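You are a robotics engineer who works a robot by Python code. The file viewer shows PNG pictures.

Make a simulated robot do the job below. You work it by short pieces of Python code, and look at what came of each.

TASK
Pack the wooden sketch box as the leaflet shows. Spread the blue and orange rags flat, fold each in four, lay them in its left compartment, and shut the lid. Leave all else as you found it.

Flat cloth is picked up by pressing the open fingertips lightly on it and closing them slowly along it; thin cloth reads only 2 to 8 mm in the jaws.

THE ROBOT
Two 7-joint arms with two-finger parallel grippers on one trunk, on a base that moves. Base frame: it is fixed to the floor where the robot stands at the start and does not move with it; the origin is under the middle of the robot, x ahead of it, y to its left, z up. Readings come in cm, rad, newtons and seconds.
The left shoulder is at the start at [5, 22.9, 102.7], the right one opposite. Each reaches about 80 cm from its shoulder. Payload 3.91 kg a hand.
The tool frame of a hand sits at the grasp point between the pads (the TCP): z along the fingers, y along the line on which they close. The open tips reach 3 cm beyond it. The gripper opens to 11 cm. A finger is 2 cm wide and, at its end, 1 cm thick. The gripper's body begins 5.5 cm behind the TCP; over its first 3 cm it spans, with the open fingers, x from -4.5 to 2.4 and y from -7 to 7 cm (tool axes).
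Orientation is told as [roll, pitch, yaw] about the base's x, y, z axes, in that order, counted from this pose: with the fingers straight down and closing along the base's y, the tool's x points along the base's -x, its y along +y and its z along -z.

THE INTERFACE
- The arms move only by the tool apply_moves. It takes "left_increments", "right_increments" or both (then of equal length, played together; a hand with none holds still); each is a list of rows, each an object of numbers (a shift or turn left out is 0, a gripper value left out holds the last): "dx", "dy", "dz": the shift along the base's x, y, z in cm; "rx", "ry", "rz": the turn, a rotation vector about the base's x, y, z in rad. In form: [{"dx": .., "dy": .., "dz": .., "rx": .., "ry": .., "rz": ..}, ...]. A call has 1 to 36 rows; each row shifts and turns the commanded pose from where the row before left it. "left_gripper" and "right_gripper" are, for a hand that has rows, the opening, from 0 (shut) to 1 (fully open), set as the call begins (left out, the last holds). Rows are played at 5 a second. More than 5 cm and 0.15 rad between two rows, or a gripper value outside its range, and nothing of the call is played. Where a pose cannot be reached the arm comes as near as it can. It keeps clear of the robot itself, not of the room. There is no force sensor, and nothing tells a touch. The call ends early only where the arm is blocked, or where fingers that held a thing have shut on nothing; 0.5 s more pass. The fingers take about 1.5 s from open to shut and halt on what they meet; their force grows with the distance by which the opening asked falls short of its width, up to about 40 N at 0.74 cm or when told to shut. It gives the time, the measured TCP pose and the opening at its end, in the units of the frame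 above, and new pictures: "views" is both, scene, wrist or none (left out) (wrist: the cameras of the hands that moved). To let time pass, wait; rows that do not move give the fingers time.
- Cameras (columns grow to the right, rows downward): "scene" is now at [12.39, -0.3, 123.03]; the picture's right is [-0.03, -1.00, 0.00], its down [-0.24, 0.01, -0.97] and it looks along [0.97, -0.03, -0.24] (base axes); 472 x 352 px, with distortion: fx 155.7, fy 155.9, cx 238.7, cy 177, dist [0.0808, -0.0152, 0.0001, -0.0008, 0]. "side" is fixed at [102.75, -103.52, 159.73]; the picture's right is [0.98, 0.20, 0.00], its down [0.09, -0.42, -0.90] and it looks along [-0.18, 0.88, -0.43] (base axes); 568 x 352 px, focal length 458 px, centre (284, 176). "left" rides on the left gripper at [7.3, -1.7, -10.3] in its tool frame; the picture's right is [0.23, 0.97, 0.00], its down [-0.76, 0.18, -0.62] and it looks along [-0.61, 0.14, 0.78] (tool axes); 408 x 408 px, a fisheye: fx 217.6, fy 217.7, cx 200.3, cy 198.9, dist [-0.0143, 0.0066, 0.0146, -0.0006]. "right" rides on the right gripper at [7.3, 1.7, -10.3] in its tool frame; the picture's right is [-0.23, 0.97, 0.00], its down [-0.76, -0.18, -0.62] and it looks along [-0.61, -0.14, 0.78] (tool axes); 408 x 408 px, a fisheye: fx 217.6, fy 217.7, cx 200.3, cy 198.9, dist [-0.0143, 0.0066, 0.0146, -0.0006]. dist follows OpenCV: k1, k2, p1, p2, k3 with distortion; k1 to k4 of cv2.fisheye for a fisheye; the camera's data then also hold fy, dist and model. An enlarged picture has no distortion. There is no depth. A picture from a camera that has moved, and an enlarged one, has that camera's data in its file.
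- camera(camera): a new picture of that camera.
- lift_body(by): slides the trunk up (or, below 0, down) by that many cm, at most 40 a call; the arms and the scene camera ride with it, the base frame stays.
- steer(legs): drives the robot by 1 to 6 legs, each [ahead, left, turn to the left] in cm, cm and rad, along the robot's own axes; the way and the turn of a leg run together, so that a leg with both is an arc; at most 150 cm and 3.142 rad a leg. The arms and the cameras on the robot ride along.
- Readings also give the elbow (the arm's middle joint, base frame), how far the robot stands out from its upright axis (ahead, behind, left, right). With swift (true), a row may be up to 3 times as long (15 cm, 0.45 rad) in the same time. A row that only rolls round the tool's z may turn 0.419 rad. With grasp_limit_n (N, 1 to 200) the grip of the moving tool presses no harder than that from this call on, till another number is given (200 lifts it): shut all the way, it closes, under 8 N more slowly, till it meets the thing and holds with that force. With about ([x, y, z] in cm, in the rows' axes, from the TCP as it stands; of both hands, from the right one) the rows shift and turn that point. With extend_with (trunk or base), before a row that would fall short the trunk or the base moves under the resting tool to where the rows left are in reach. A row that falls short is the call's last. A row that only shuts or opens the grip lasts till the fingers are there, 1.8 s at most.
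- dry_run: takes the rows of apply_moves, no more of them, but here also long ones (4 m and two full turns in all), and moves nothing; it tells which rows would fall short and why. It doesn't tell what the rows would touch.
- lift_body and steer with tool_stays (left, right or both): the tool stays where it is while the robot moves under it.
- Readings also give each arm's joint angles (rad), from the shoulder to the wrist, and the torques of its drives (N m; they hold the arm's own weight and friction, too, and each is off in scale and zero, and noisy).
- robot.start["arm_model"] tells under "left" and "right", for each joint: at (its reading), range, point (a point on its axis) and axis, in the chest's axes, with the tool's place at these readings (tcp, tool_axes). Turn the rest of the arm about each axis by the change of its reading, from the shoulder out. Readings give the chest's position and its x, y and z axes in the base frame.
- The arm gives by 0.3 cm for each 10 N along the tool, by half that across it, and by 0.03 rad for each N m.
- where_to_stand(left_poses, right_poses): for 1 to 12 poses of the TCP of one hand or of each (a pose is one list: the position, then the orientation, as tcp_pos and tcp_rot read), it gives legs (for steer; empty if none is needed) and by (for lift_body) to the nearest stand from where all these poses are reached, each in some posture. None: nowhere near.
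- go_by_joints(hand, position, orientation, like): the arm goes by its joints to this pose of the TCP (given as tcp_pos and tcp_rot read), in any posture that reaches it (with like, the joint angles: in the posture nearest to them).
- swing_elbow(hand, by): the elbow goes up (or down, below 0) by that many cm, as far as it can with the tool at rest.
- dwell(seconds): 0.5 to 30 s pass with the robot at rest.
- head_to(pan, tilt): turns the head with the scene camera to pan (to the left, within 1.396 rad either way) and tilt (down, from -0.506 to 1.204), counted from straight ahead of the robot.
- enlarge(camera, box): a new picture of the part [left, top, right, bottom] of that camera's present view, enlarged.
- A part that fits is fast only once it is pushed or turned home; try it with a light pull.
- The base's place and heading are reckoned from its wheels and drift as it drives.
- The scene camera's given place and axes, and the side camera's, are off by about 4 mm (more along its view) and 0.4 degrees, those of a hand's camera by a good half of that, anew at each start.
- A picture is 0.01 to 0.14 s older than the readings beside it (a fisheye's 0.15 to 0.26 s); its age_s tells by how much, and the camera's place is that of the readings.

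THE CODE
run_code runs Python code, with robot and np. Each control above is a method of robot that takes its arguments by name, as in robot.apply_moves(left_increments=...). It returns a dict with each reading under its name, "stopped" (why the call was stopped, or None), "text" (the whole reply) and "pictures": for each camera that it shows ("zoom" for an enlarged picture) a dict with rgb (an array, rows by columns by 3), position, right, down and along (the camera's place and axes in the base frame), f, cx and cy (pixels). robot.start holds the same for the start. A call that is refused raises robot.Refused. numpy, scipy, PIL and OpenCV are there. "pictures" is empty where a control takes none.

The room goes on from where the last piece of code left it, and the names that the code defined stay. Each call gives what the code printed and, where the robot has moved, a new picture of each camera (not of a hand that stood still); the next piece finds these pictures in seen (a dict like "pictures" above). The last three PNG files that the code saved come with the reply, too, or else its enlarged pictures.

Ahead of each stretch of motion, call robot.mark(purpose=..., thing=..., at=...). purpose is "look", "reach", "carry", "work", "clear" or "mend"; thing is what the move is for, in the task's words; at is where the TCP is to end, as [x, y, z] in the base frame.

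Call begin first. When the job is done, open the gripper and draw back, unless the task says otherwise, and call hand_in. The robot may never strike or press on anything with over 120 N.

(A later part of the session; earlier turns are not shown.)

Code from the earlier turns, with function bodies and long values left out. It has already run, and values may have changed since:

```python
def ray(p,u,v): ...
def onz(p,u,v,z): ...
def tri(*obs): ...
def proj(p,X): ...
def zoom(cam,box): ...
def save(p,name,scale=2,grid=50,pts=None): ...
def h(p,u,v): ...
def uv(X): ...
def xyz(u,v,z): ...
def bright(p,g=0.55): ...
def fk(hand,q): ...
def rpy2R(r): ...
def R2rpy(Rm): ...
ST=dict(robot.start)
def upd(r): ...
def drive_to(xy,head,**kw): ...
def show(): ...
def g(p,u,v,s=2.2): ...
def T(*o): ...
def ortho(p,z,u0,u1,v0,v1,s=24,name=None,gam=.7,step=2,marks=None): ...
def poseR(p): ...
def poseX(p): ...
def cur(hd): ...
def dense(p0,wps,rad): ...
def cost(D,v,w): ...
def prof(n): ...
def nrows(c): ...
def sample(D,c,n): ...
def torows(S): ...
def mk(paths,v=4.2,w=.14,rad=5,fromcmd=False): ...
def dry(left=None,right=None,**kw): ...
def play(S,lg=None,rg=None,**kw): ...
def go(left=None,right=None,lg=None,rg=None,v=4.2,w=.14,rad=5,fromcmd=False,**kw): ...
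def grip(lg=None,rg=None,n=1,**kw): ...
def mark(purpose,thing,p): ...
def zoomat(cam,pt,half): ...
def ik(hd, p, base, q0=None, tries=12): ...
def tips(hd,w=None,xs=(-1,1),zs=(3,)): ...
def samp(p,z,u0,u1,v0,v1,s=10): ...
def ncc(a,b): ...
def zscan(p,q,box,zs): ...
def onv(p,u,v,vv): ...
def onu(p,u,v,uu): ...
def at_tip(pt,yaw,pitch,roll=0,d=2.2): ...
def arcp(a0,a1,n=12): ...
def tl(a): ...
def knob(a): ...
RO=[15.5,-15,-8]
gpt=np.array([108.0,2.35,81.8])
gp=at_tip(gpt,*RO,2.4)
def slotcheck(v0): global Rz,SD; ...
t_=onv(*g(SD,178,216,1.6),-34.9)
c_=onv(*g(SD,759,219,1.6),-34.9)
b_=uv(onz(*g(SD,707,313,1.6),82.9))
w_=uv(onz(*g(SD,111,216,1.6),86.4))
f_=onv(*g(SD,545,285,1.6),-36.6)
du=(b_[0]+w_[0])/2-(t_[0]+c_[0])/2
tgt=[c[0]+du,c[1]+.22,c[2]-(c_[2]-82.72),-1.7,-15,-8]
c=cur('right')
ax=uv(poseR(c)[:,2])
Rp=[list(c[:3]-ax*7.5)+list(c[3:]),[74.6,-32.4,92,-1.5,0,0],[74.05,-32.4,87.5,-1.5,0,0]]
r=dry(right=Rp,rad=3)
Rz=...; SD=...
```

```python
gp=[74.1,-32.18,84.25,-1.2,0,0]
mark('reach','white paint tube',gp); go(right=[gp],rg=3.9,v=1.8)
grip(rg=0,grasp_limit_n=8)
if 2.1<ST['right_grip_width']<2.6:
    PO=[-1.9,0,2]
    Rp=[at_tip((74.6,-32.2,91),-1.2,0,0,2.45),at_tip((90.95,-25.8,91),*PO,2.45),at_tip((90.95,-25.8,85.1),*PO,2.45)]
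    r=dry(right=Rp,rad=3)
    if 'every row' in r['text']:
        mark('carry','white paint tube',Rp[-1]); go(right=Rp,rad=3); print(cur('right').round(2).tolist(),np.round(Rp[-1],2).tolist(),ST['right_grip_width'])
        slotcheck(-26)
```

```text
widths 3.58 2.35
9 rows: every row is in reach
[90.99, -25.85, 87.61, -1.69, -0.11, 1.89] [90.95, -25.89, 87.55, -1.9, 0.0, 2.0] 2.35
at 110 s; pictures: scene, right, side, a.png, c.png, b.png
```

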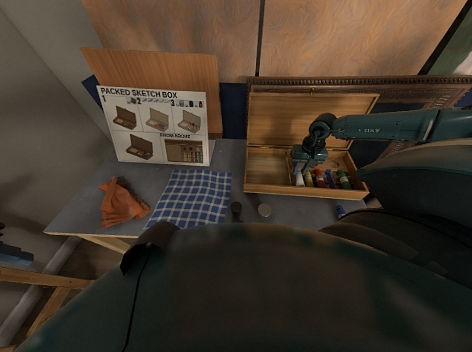

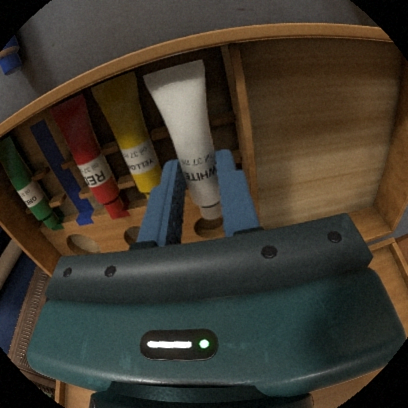

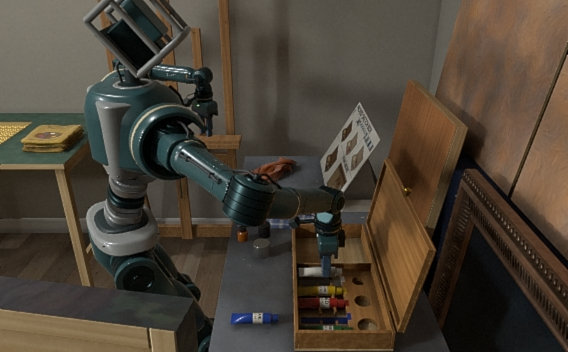

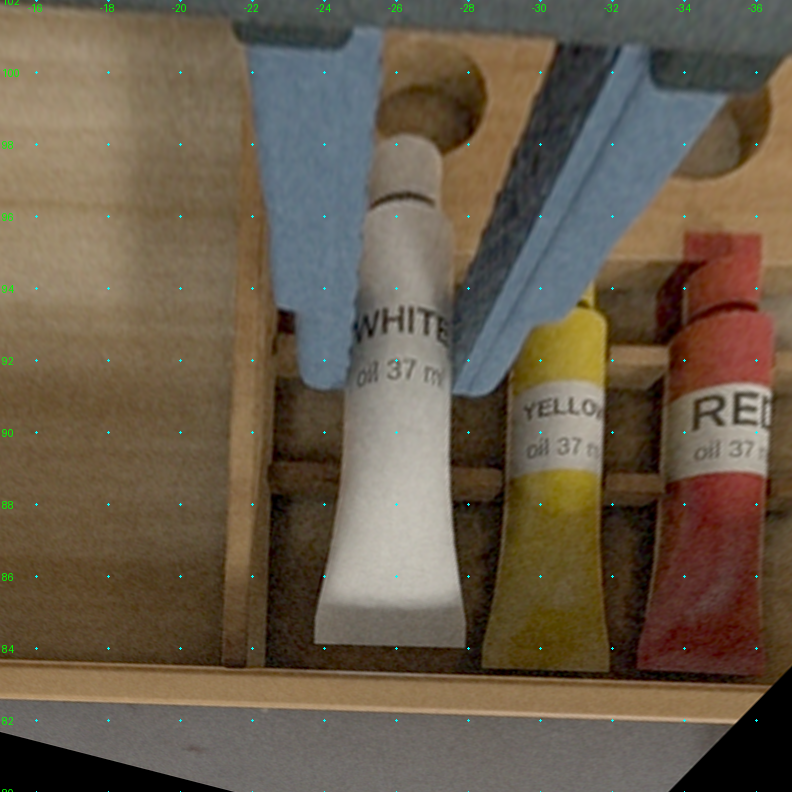

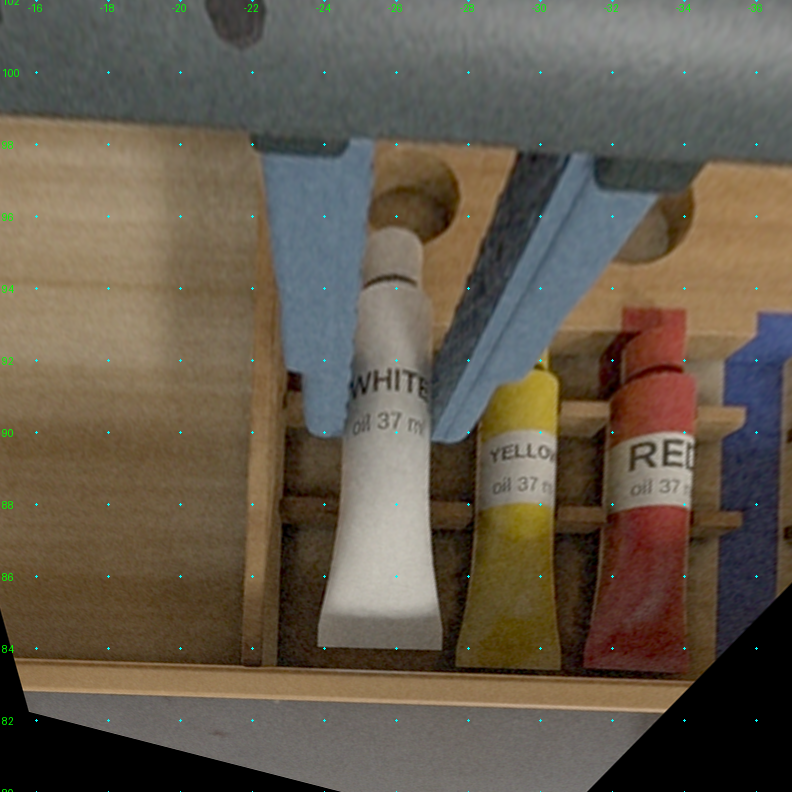

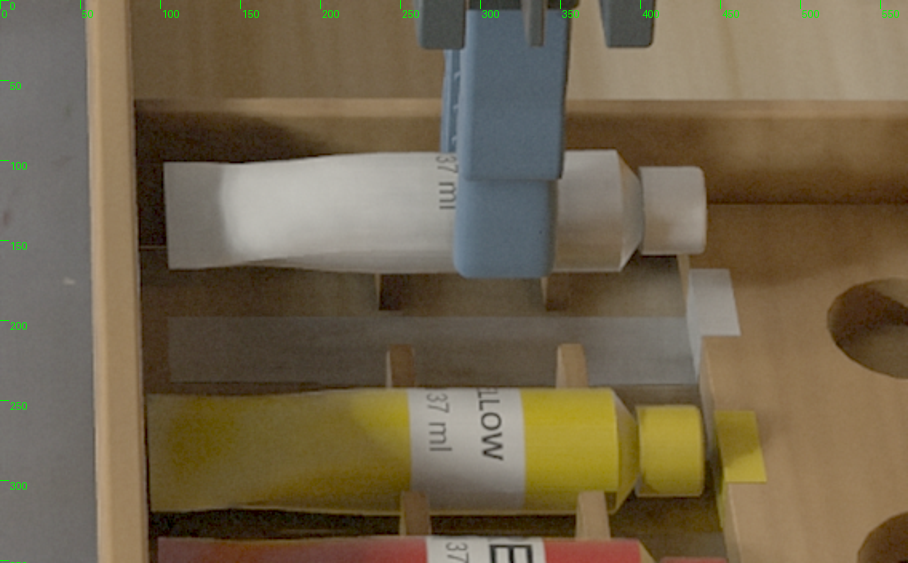

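```python
def seat(name,vv,tail,cap,blk,wall,dv,ori):
    t_=onv(*g(SD,*tail,1.6),vv); c_=onv(*g(SD,*cap,1.6),vv); b_=uv(onz(*g(SD,*blk,1.6),82.9)); w_=uv(onz(*g(SD,*wall,1.6),86.4))
    du=(b_[0]+w_[0])/2-(t_[0]+c_[0])/2; print(t_,c_,b_,w_,'du',round(du,2))
    c=cur('right'); tgt=[c[0]+du,c[1]+dv,c[2]-(c_[2]-82.6)]+ori
    assert abs(du)<1.3 and 84.4<tgt[2]<85.4
    mark('carry',name,tgt); go(right=[[tgt[0],tgt[1],c[2]-.7]+ori,tgt],v=1.2,rad=.5); c=cur('right'); print(c.round(2).tolist(),np.round(tgt,2).tolist())
    return abs(c[2]-tgt[2])<.35
if seat('white paint tube',-25.5,(166,215),(706,210),(692,303),(137,215),.04,[-1.9,0,2]):
    c=cur('right'); mark('clear','white paint tube',c); grip(rg=2.9)
    Rp=[[c[0],c[1]-.3,93.5,-1.9,0,2],[74.4,-38.7,92.5,-1.4,0,0],[74.0,-38.75,88,-1.4,0,0]]
    mark('reach','blue paint tube',[74,-38.75,84.25]); go(right=Rp,rad=3)
    Rz=zoom('right',[40,20,330,280]); ortho(Rz,81.8,64,84,-50,-28,s=36,name='a.png',gam=.55)
    SD=zoom('side',[225,255,365,345]); save(bright(SD,.6),'b.png',1.6,pts=tips('right'))
```

```text
[ 83.56 -25.5   85.29] [ 94.83 -25.5   85.38] [ 94.68 -25.41  82.9 ] [ 82.9  -26.94  86.4 ] du -0.4
[90.54, -25.81, 85.16, -1.8, -0.23, 1.83] [90.58, -25.81, 84.83, -1.9, 0.0, 2.0]
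widths 3.58 2.85
at 114 s; pictures: scene, right, side, a.png, b.png
```

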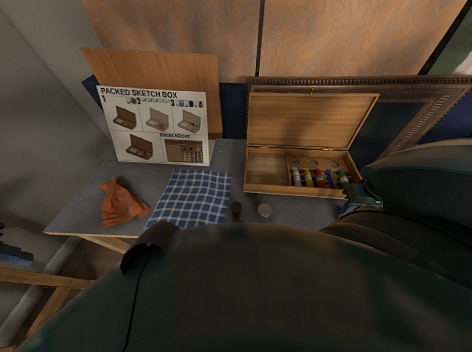

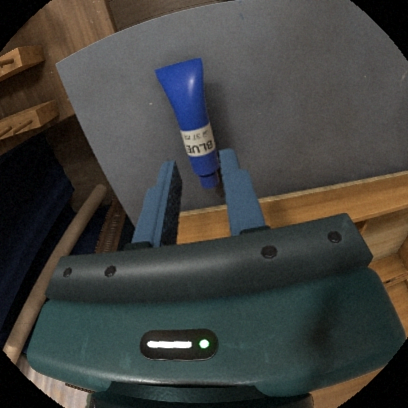

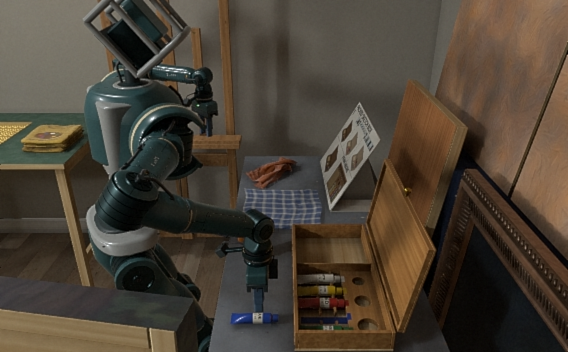

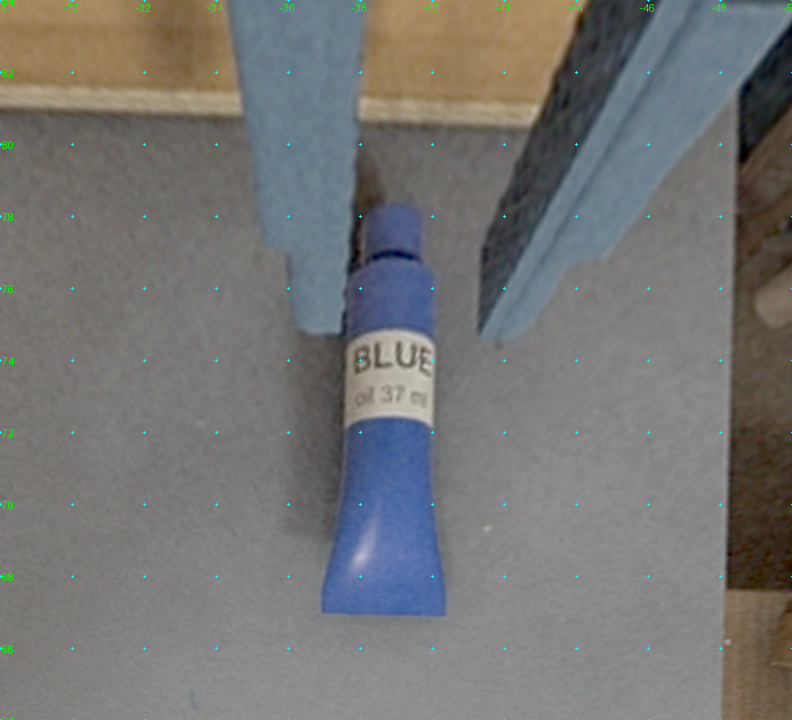

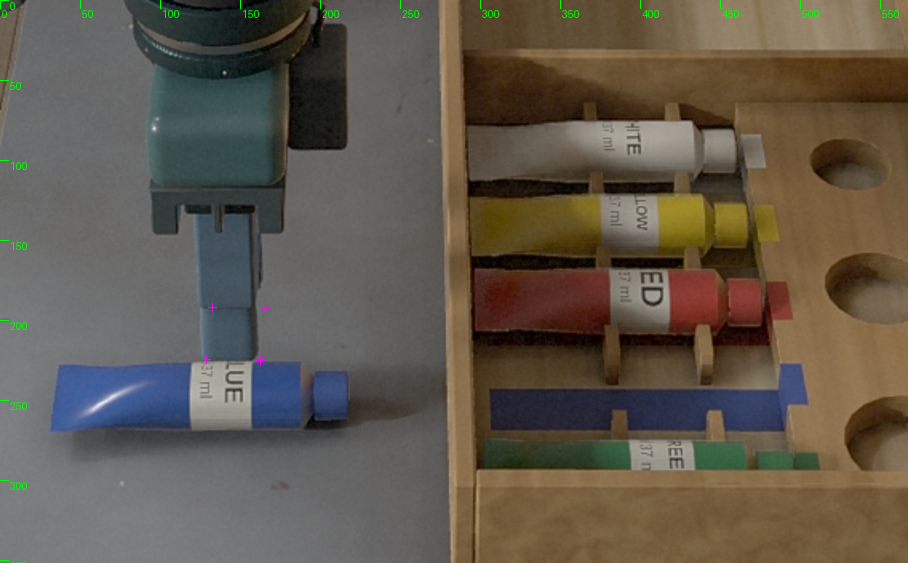

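```python
gp=[73.98,-38.83,84.25,-1.4,0,0]
go(right=[gp],rg=3.9,v=1.8)
grip(rg=0,grasp_limit_n=8)
if 2.1<ST['right_grip_width']<2.6:
    PO=[-1.9,0,0]
    Rp=[at_tip((74.4,-38.8,91),-1.4,0,0,2.45),at_tip((90.5,-39.62,91),*PO,2.45),at_tip((90.5,-39.62,85.2),*PO,2.45)]
    mark('carry','blue paint tube',Rp[-1]); go(right=Rp,rad=3); print(cur('right').round(2).tolist(),np.round(Rp[-1],2).tolist(),ST['right_grip_width'])
    slotcheck(-39)
```

```text
widths 3.58 2.35
[90.45, -39.64, 87.6, -1.86, 0.0, 0.0] [90.5, -39.62, 87.65, -1.9, 0.0, 0.0] 2.35
at 119 s; pictures: scene, right, side, a.png, c.png, b.png
```

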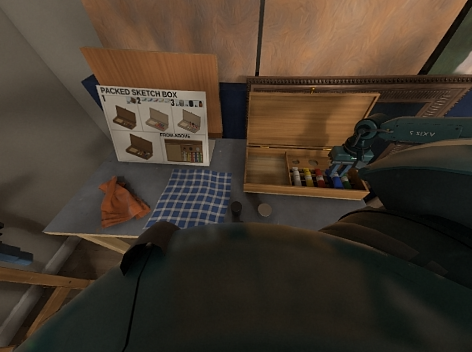

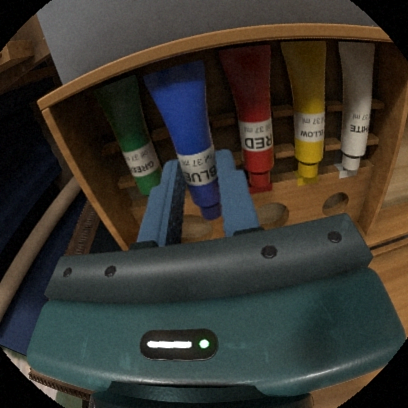

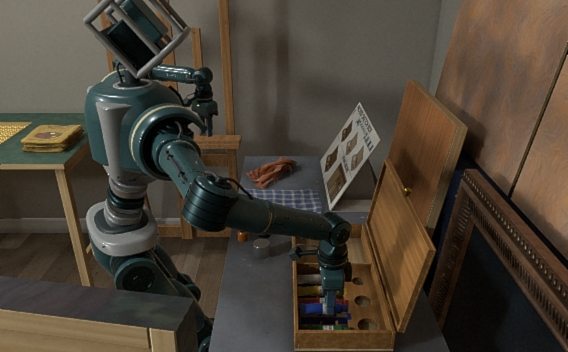

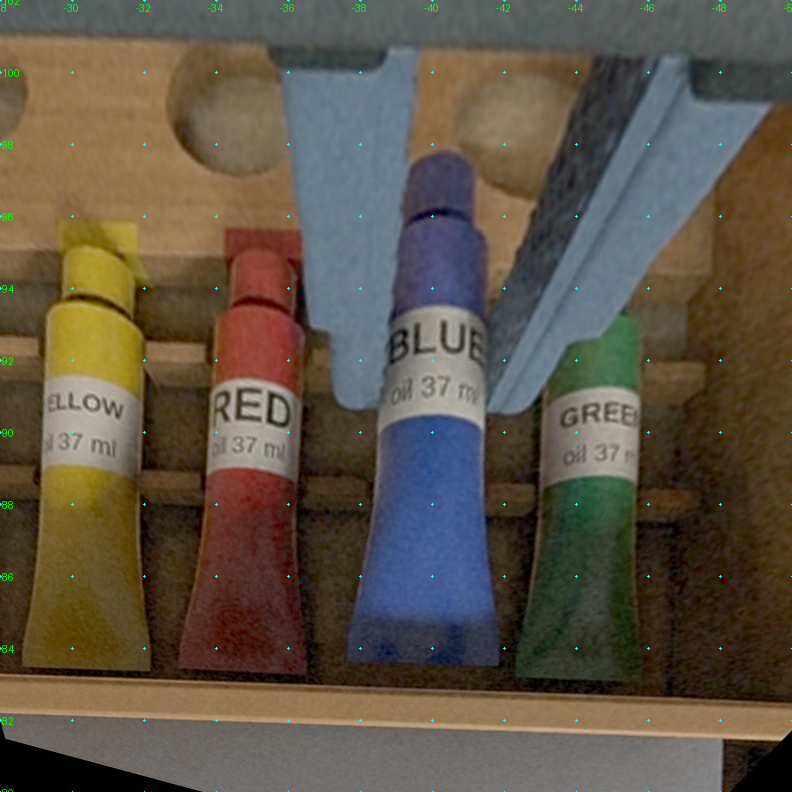

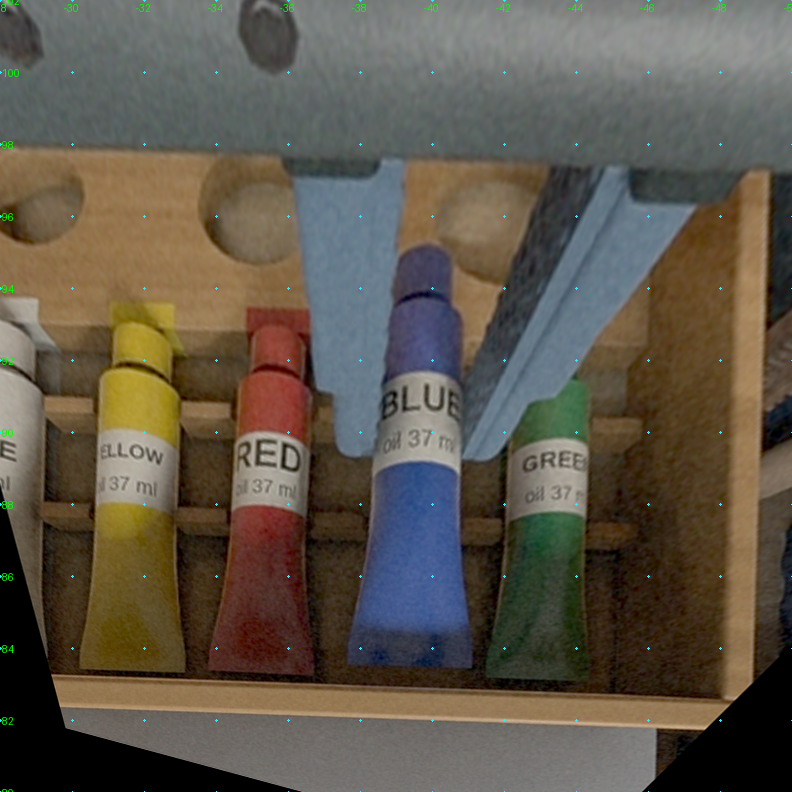

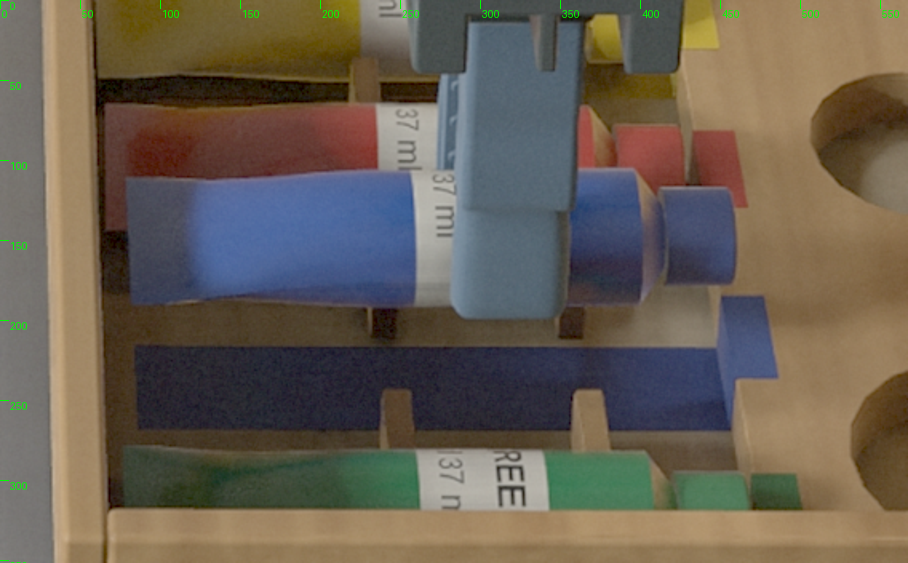

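```python
if seat('blue paint tube',-39.4,(130,240),(736,236),(724,338),(103,240),-.08,[-1.9,0,0]):
    c=cur('right'); mark('clear','blue paint tube',c); grip(rg=2.85)
    Rp=[[c[0],c[1],93.5,-1.9,0,0],[76,-14,93.5,-1.9,0,0],[73.8,-11.2,90.5,-1.9,0,0]]
    r=dry(right=Rp+[[73.8,-11.2,85.3,-1.9,0,0],[74.3,-1.1,93,-1.9,0,0],[74.3,-1.1,85.3,-1.9,0,0],[67.8,-3.2,93,-1.9,0,0],[67.8,-3.2,85.3,-1.9,0,0]],rad=2)
    mark('reach','grey tin',Rp[-1])
    S=mk(dict(right=Rp),rad=3)['right']
    play(dict(right=S[:4])); play(dict(right=S[3:]),rg=6.6); show()
    Rz=zoom('right',[70,20,400,300]); ortho(Rz,84.3,62,84,-18,6,s=36,name='a.png',gam=.55)
    SD=zoom('side',[225,210,305,268]); save(bright(SD,.6),'b.png',1.6,pts=tips('right'))
    S2=zoom('side',[290,262,390,340]); save(bright(S2,.6),'c.png',1.6)
```

```text
[ 83.4  -39.4   85.43] [ 94.62 -39.4   85.48] [ 94.57 -39.27  82.9 ] [ 82.85 -40.48  86.4 ] du -0.3
[90.23, -39.7, 85.15, -1.86, -0.17, -0.11] [90.15, -39.72, 84.72, -1.9, 0.0, 0.0]
at 120 s; pictures: scene, right, side
```

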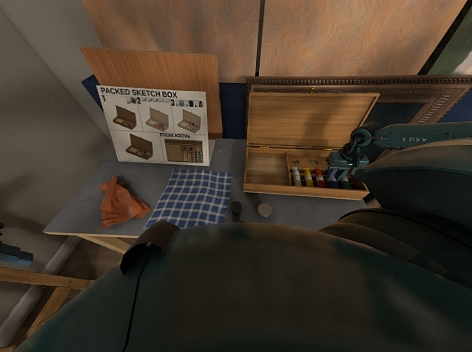

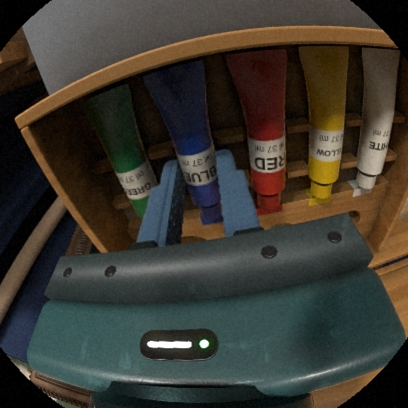

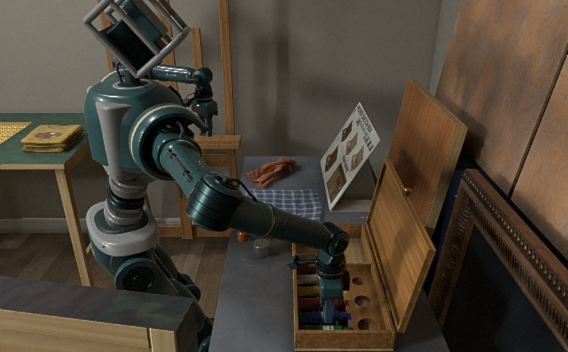

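```python
c=cur('right'); mark('clear','blue paint tube',c); grip(rg=2.85)
Rp=[[c[0],c[1],93.5,-1.9,0,0],[76,-14,93.5,-1.9,0,0],[73.8,-11.2,90.5,-1.9,0,0]]
r=dry(right=Rp+[[73.8,-11.2,85.3,-1.9,0,0],[74.3,-1.1,93,-1.9,0,0],[74.3,-1.1,85.3,-1.9,0,0],[67.8,-3.2,93,-1.9,0,0],[67.8,-3.2,85.3,-1.9,0,0]],rad=2)
mark('reach','grey tin',Rp[-1])
go(right=Rp,rad=3); show()
Rz=zoom('right',[70,20,400,300]); ortho(Rz,84.3,62,84,-18,6,s=36,name='a.png',gam=.55)
SD=zoom('side',[225,210,305,268]); save(bright(SD,.6),'b.png',1.6,pts=tips('right'))
S2=zoom('side',[290,262,390,340]); save(bright(S2,.6),'c.png',1.6)
```

```text
widths 3.58 2.85
21 rows: every row is in reach
left uv [ 52.48  39.56 101.92] rot [0.004, 0.004, 0.914] w 3.58 q [1.969, 1.395, -1.955, 2.225, -1.511, 1.541, -2.122] el [ 23.36  46.88 121.9 ]
right uv [ 73.7  -11.26  90.52] rot [0.002, 0.0, 0.176] w 2.85 q [1.347, 1.14, -1.784, 2.428, -1.953, 1.374, -1.271] el [ 79.76 -39.99 116.11]
base [ 38.71  -5.57 119.72] 0.506 t 123.4
at 123 s; pictures: scene, right, side, a.png, b.png, c.png
```

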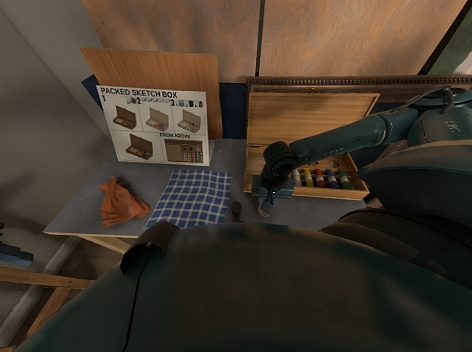

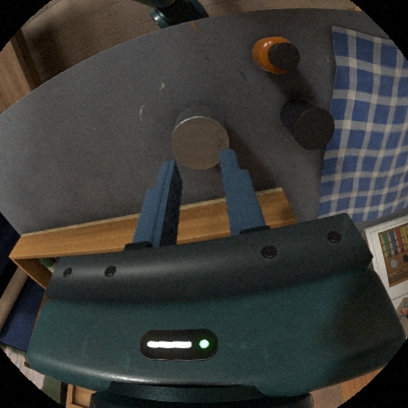

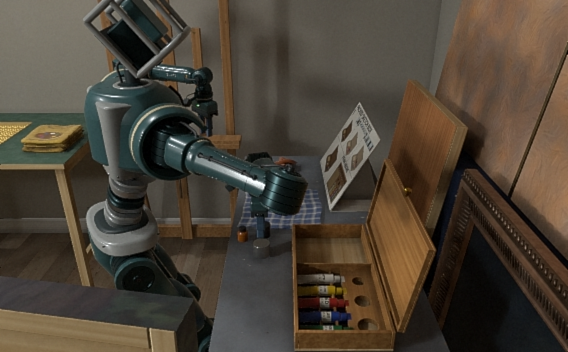

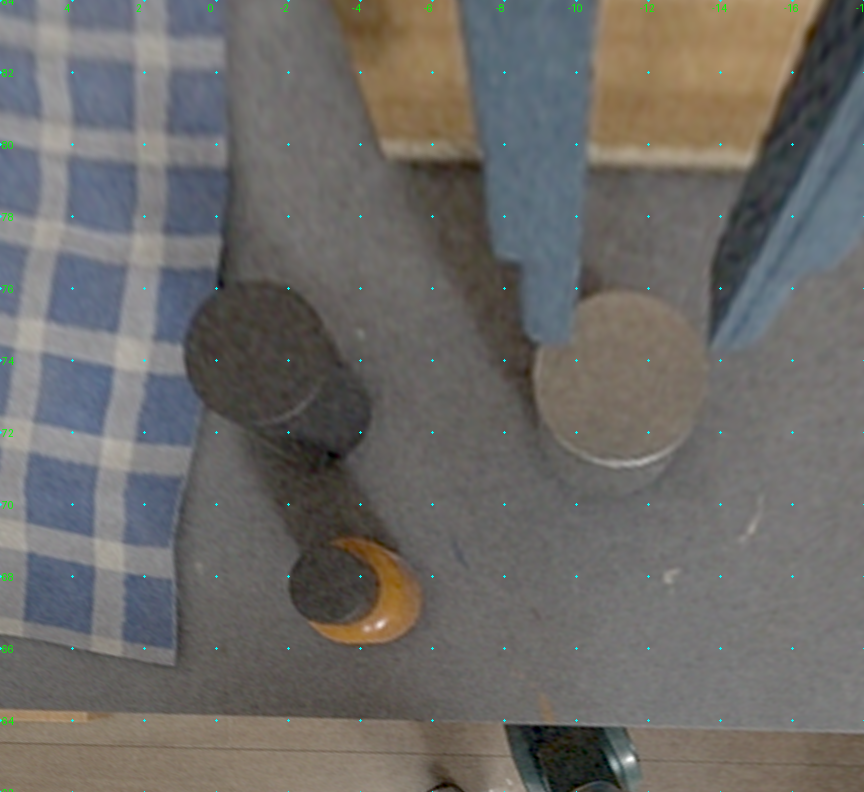

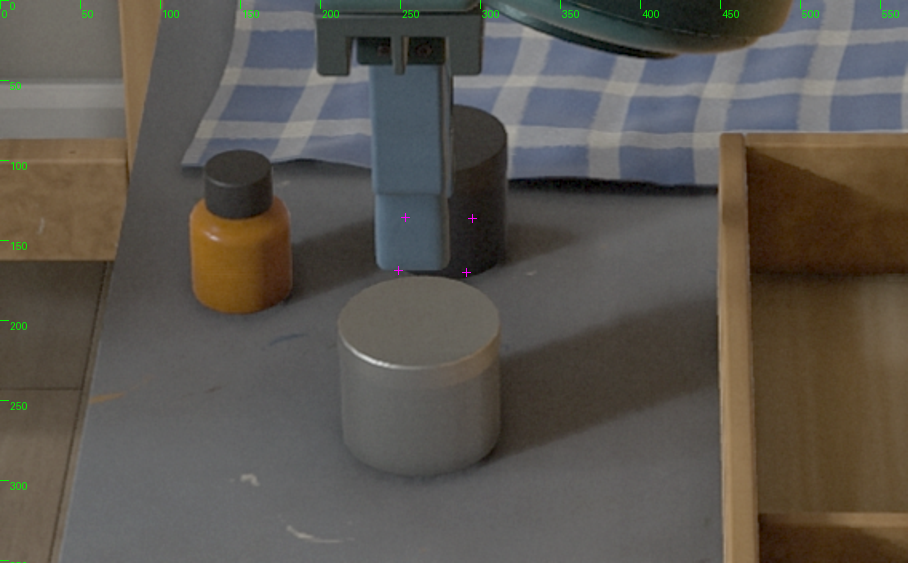

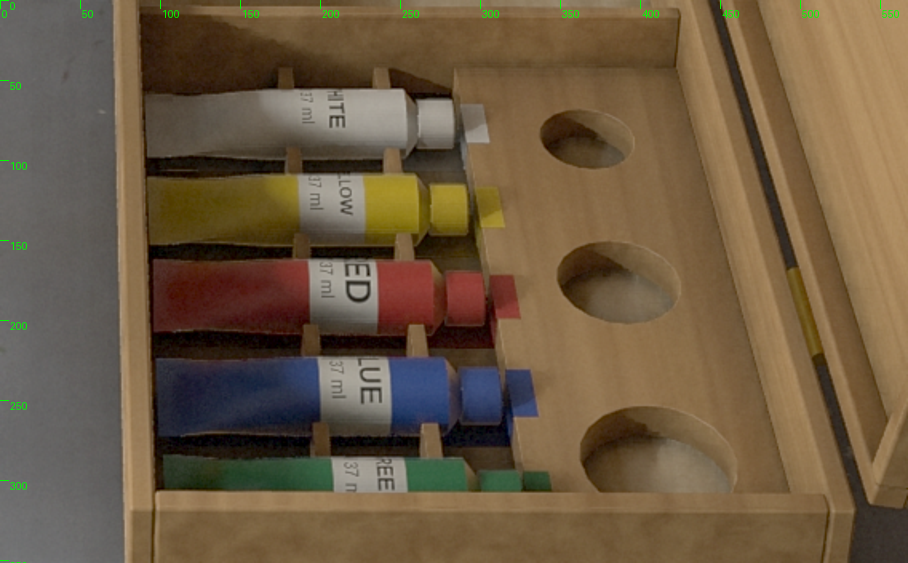

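```python
gp=[73.6,-11.22,85.4,-1.9,0,0]
go(right=[gp],rg=6.4,v=1.1)
grip(rg=0,grasp_limit_n=10)
def holecheck(v0):
    global Rz,SD
    Rz=zoom('right',[100,60,310,270]); 
    ortho(Rz,82.5,90,106,v0-8,v0+8,s=45,name='a.png',gam=.55)
    save(bright(Rz,.55),'c.png',2)
    SD=zoomat('side',(99,v0,84.5),26); save(bright(SD,.55),'b.png',1.6)
if 4.3<ST['right_grip_width']<5:
    Rp=[[73.8,-11.3,94.5,-1.9,0,0],[98.87,-43.1,94.5,-1.9,0,0],[98.87,-43.1,88.3,-1.9,0,0]]
    r=dry(right=Rp,rad=3)
    if 'every row' in r['text']:
        mark('carry','grey tin',Rp[-1]); go(right=Rp,rad=3); print(cur('right').round(2).tolist(),ST['right_grip_width'])
        holecheck(-43)
```

```text
widths 3.58 4.85
15 rows: every row is in reach
[98.89, -43.16, 88.34, -2.32, 0.23, 0.23] 4.8
at 130 s; pictures: scene, right, side, a.png, c.png, b.png
```

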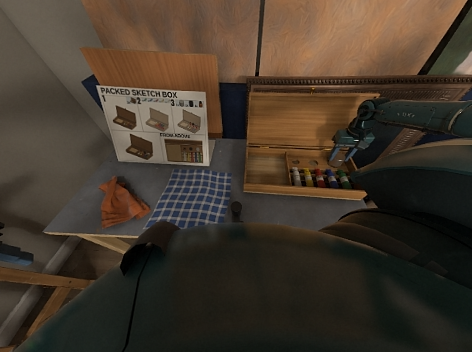

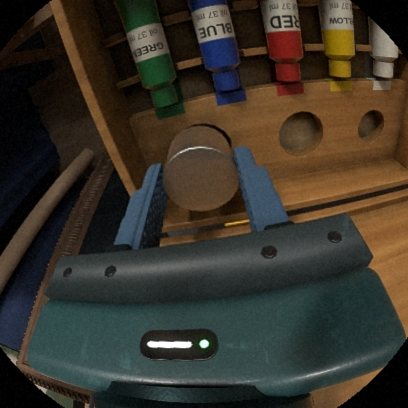

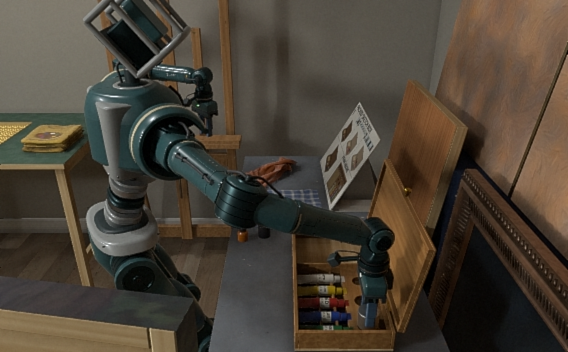

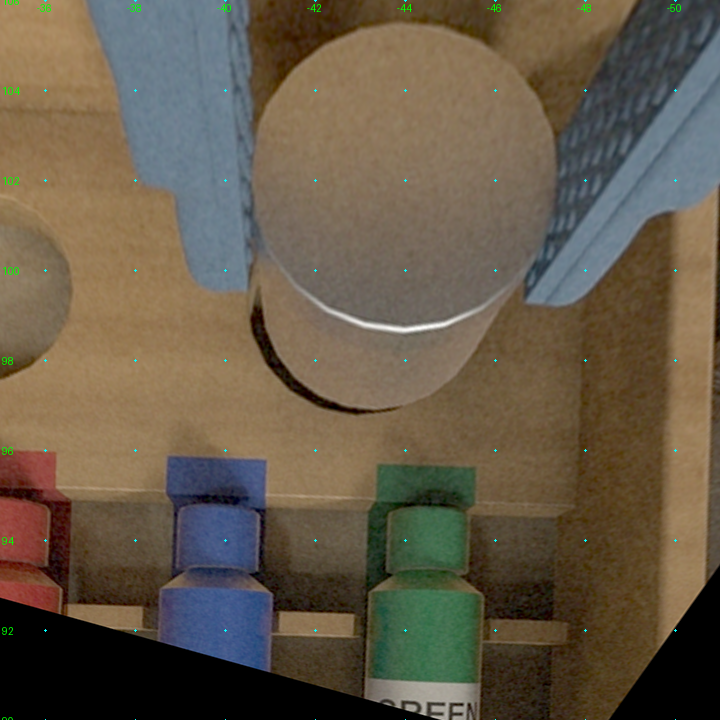

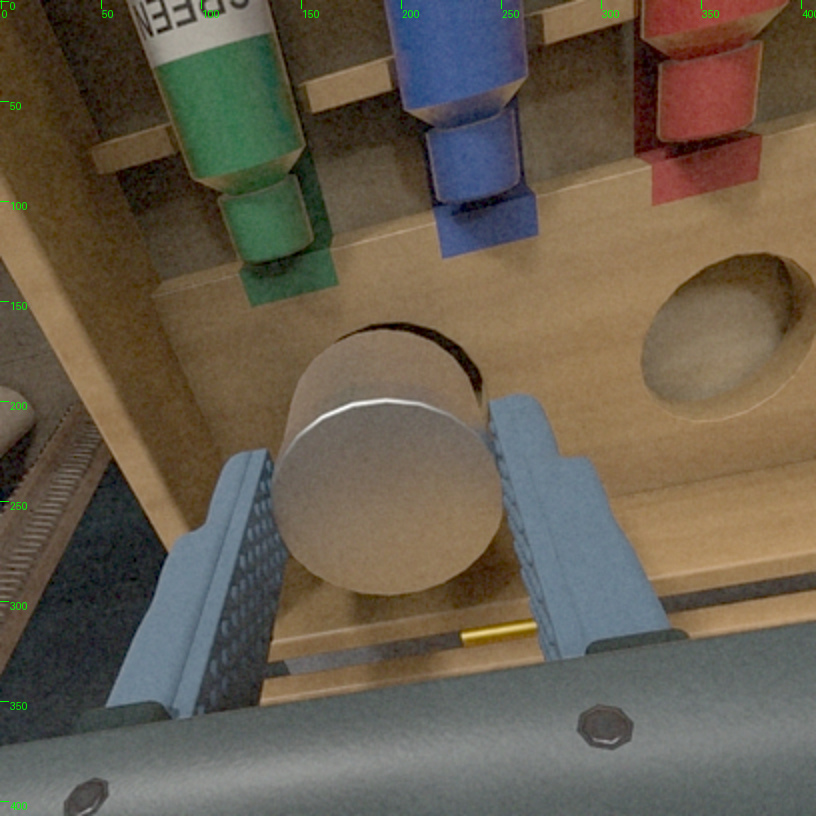

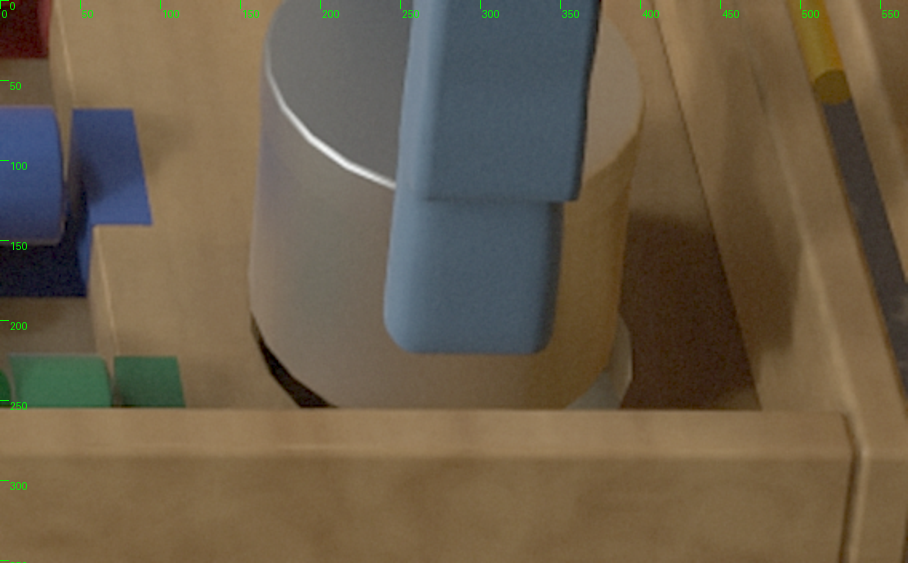

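```python
c=cur('right'); tgt=[c[0]+.2,c[1]+.08,86.25,-1.9,0,0]
mark('carry','grey tin',tgt); go(right=[[tgt[0],tgt[1],87.9,-1.9,0,0],tgt],v=.7,rad=.2); print(cur('right').round(2).tolist(),np.round(tgt,2).tolist(),ST['right_grip_width'])
holecheck(-43)
```

```text
[99.19, -42.95, 86.47, -1.8, 0.0, -0.11] [99.09, -43.08, 86.25, -1.9, 0.0, 0.0] 4.8
at 131 s; pictures: scene, right, side, a.png, c.png, b.png
```

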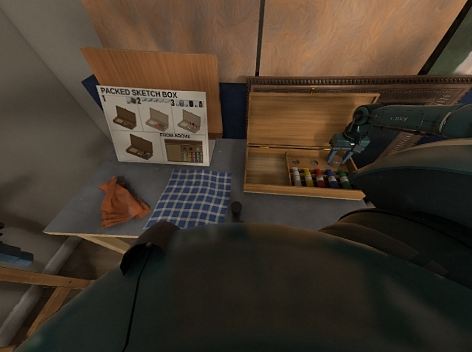

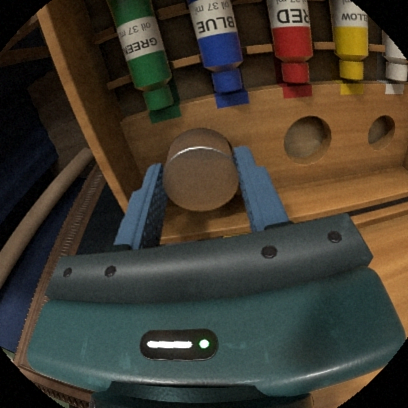

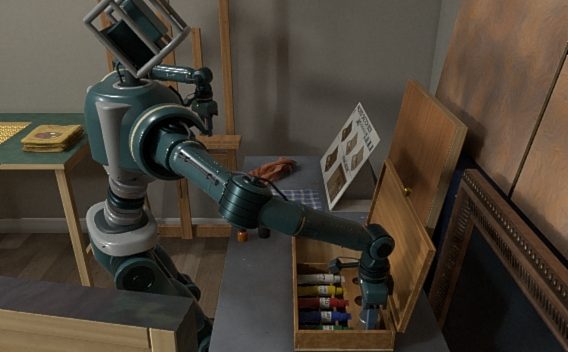

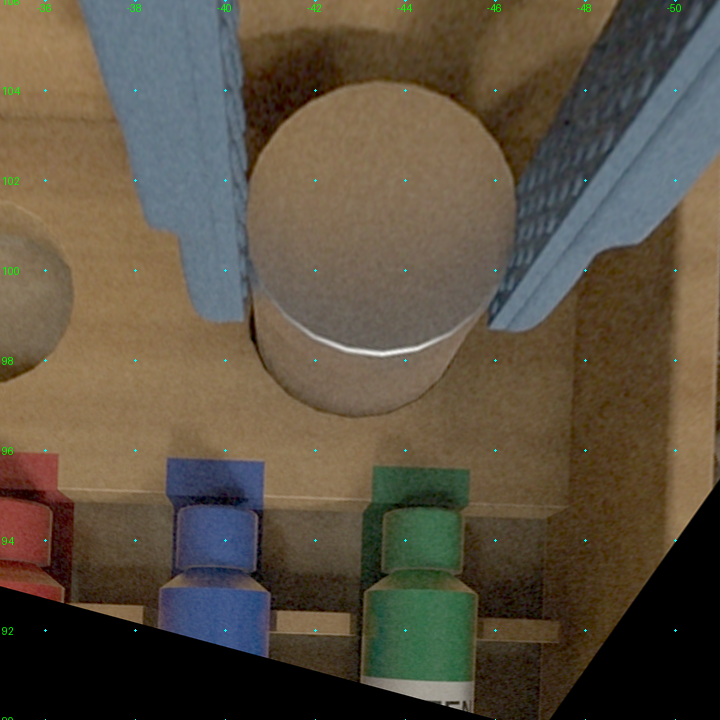

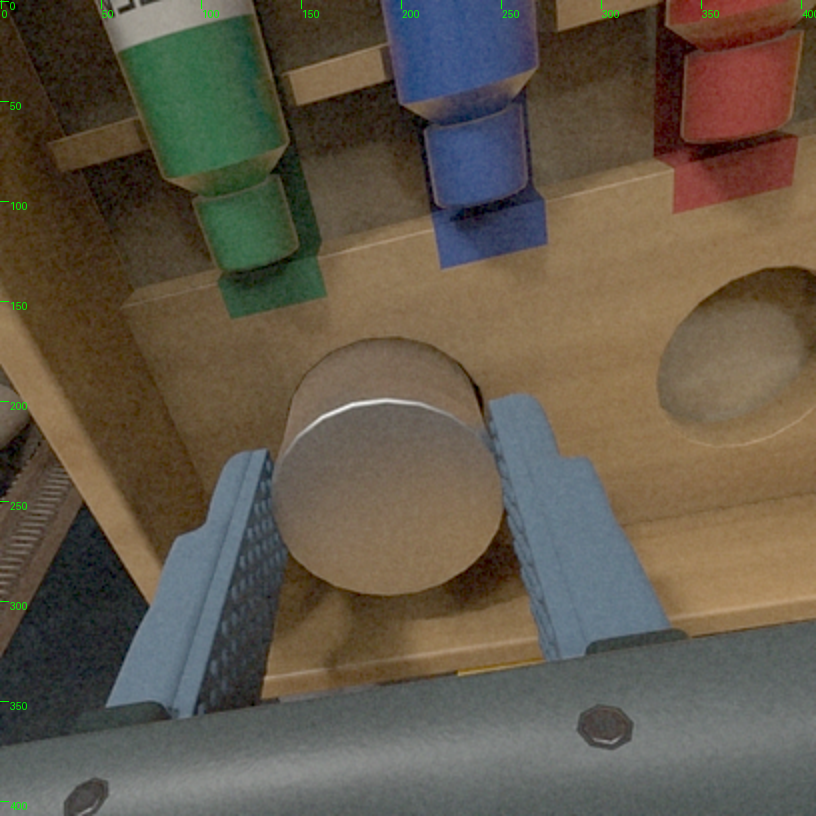

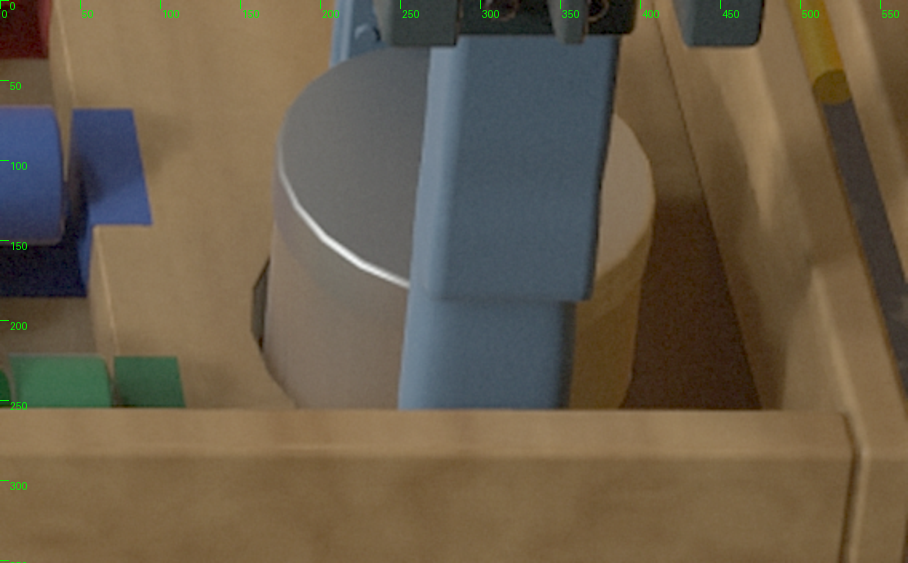

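```python
c=cur('right'); mark('clear','grey tin',c); grip(rg=5.35)
Rp=[[c[0],c[1],94,-1.9,0,0],[76.5,-4,93.5,-1.9,0,0],[74.3,-1.2,89,-1.9,0,0]]
mark('reach','black pot',Rp[-1]); go(right=Rp,rad=3); print(cur('right').round(2).tolist())
Rz=zoom('right',[90,20,320,260]); ortho(Rz,84.3,62,80,-10,8,s=40,name='a.png',gam=.55)
SD=zoom('side',[225,205,305,263]); save(bright(SD,.6),'b.png',1.6,pts=tips('right'))
S2=zoom('side',[330,270,400,345]); save(bright(S2,.6),'c.png',1.6)
```

```text
widths 3.58 5.3
[74.25, -1.15, 88.99, -1.8, -0.23, -0.23]
at 136 s; pictures: scene, right, side, a.png, b.png, c.png
```

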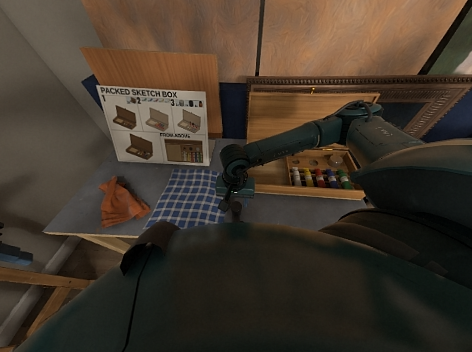

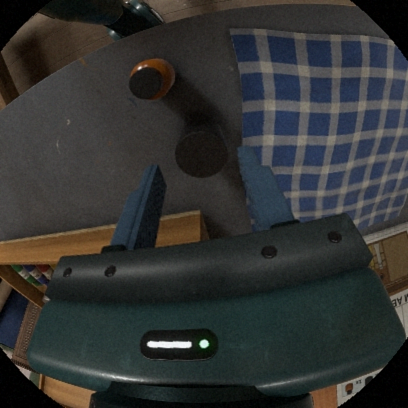

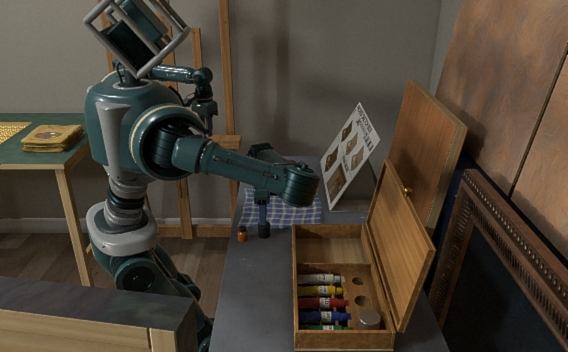

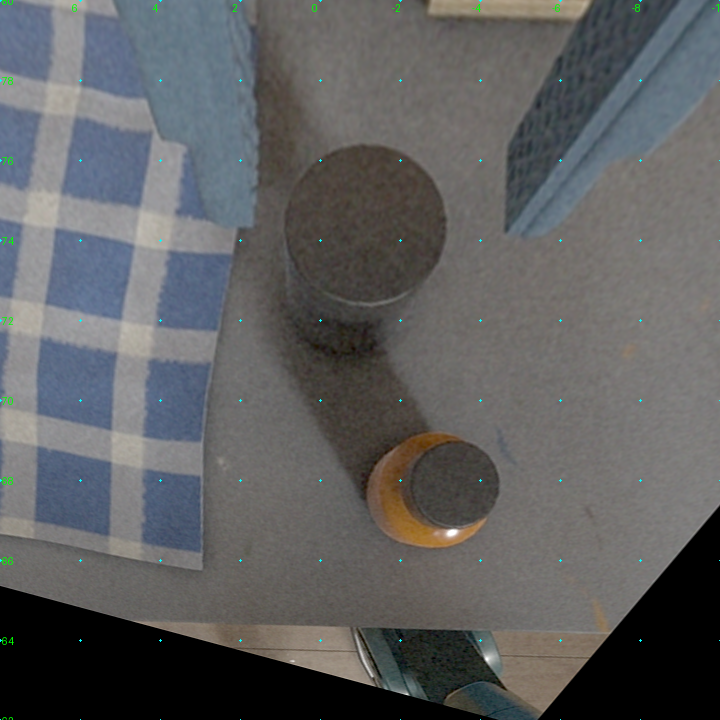

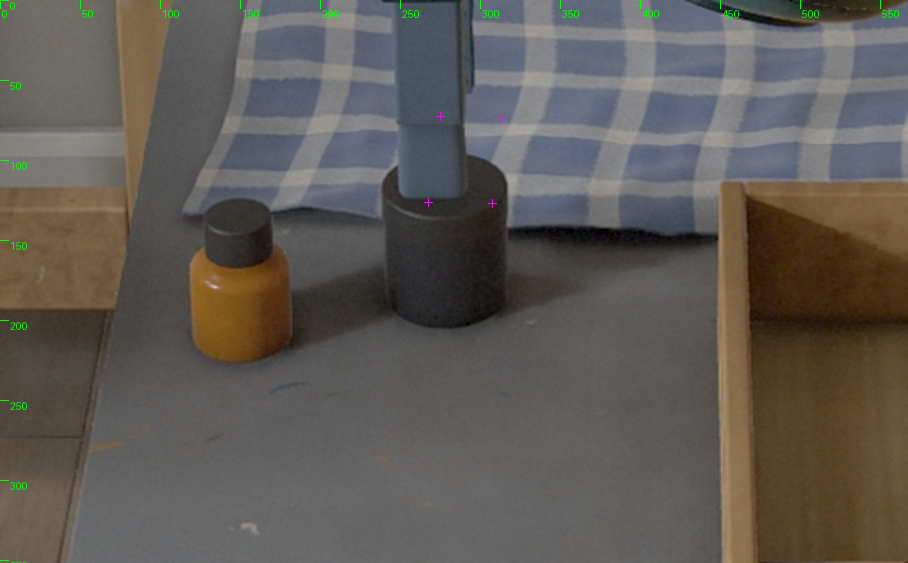

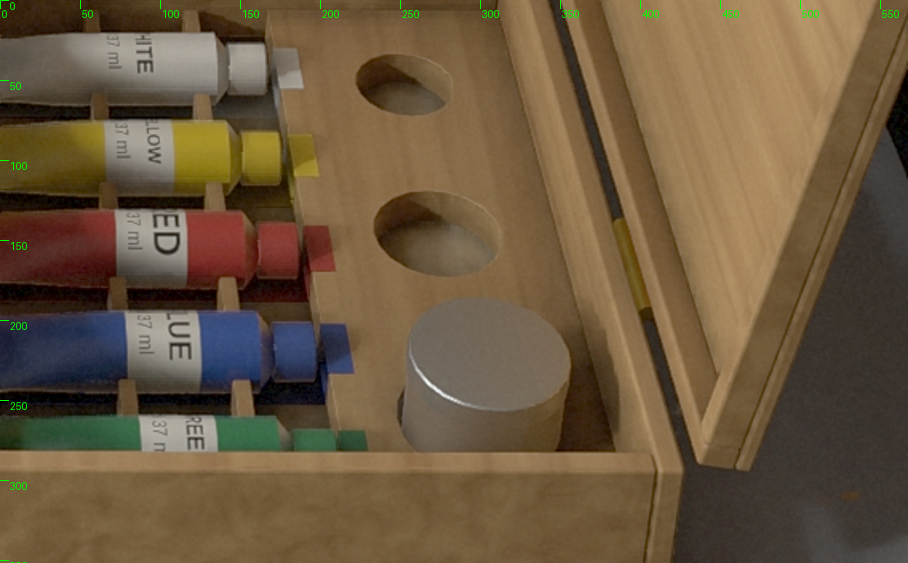

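```python
gp=[74.45,-1.12,85.4,-1.9,0,0]
go(right=[gp],v=1.6)
grip(rg=0,grasp_limit_n=10)
if 3.6<ST['right_grip_width']<4.4:
    Rp=[[74.6,-1.2,94.5,-1.9,0,0],[99.35,-34.55,94.5,-1.9,0,0],[99.35,-34.55,88.3,-1.9,0,0]]
    mark('carry','black pot',Rp[-1]); go(right=Rp,rad=3); print(cur('right').round(2).tolist(),ST['right_grip_width'])
    holecheck(-34); print(uv(Rz['position']))
```

```text
widths 3.58 4.0
[99.36, -34.54, 88.27, -1.8, -0.29, 0.0] 4.0
[ 92.01 -32.57  98.44]
at 142 s; pictures: scene, right, side, a.png, c.png, b.png
```

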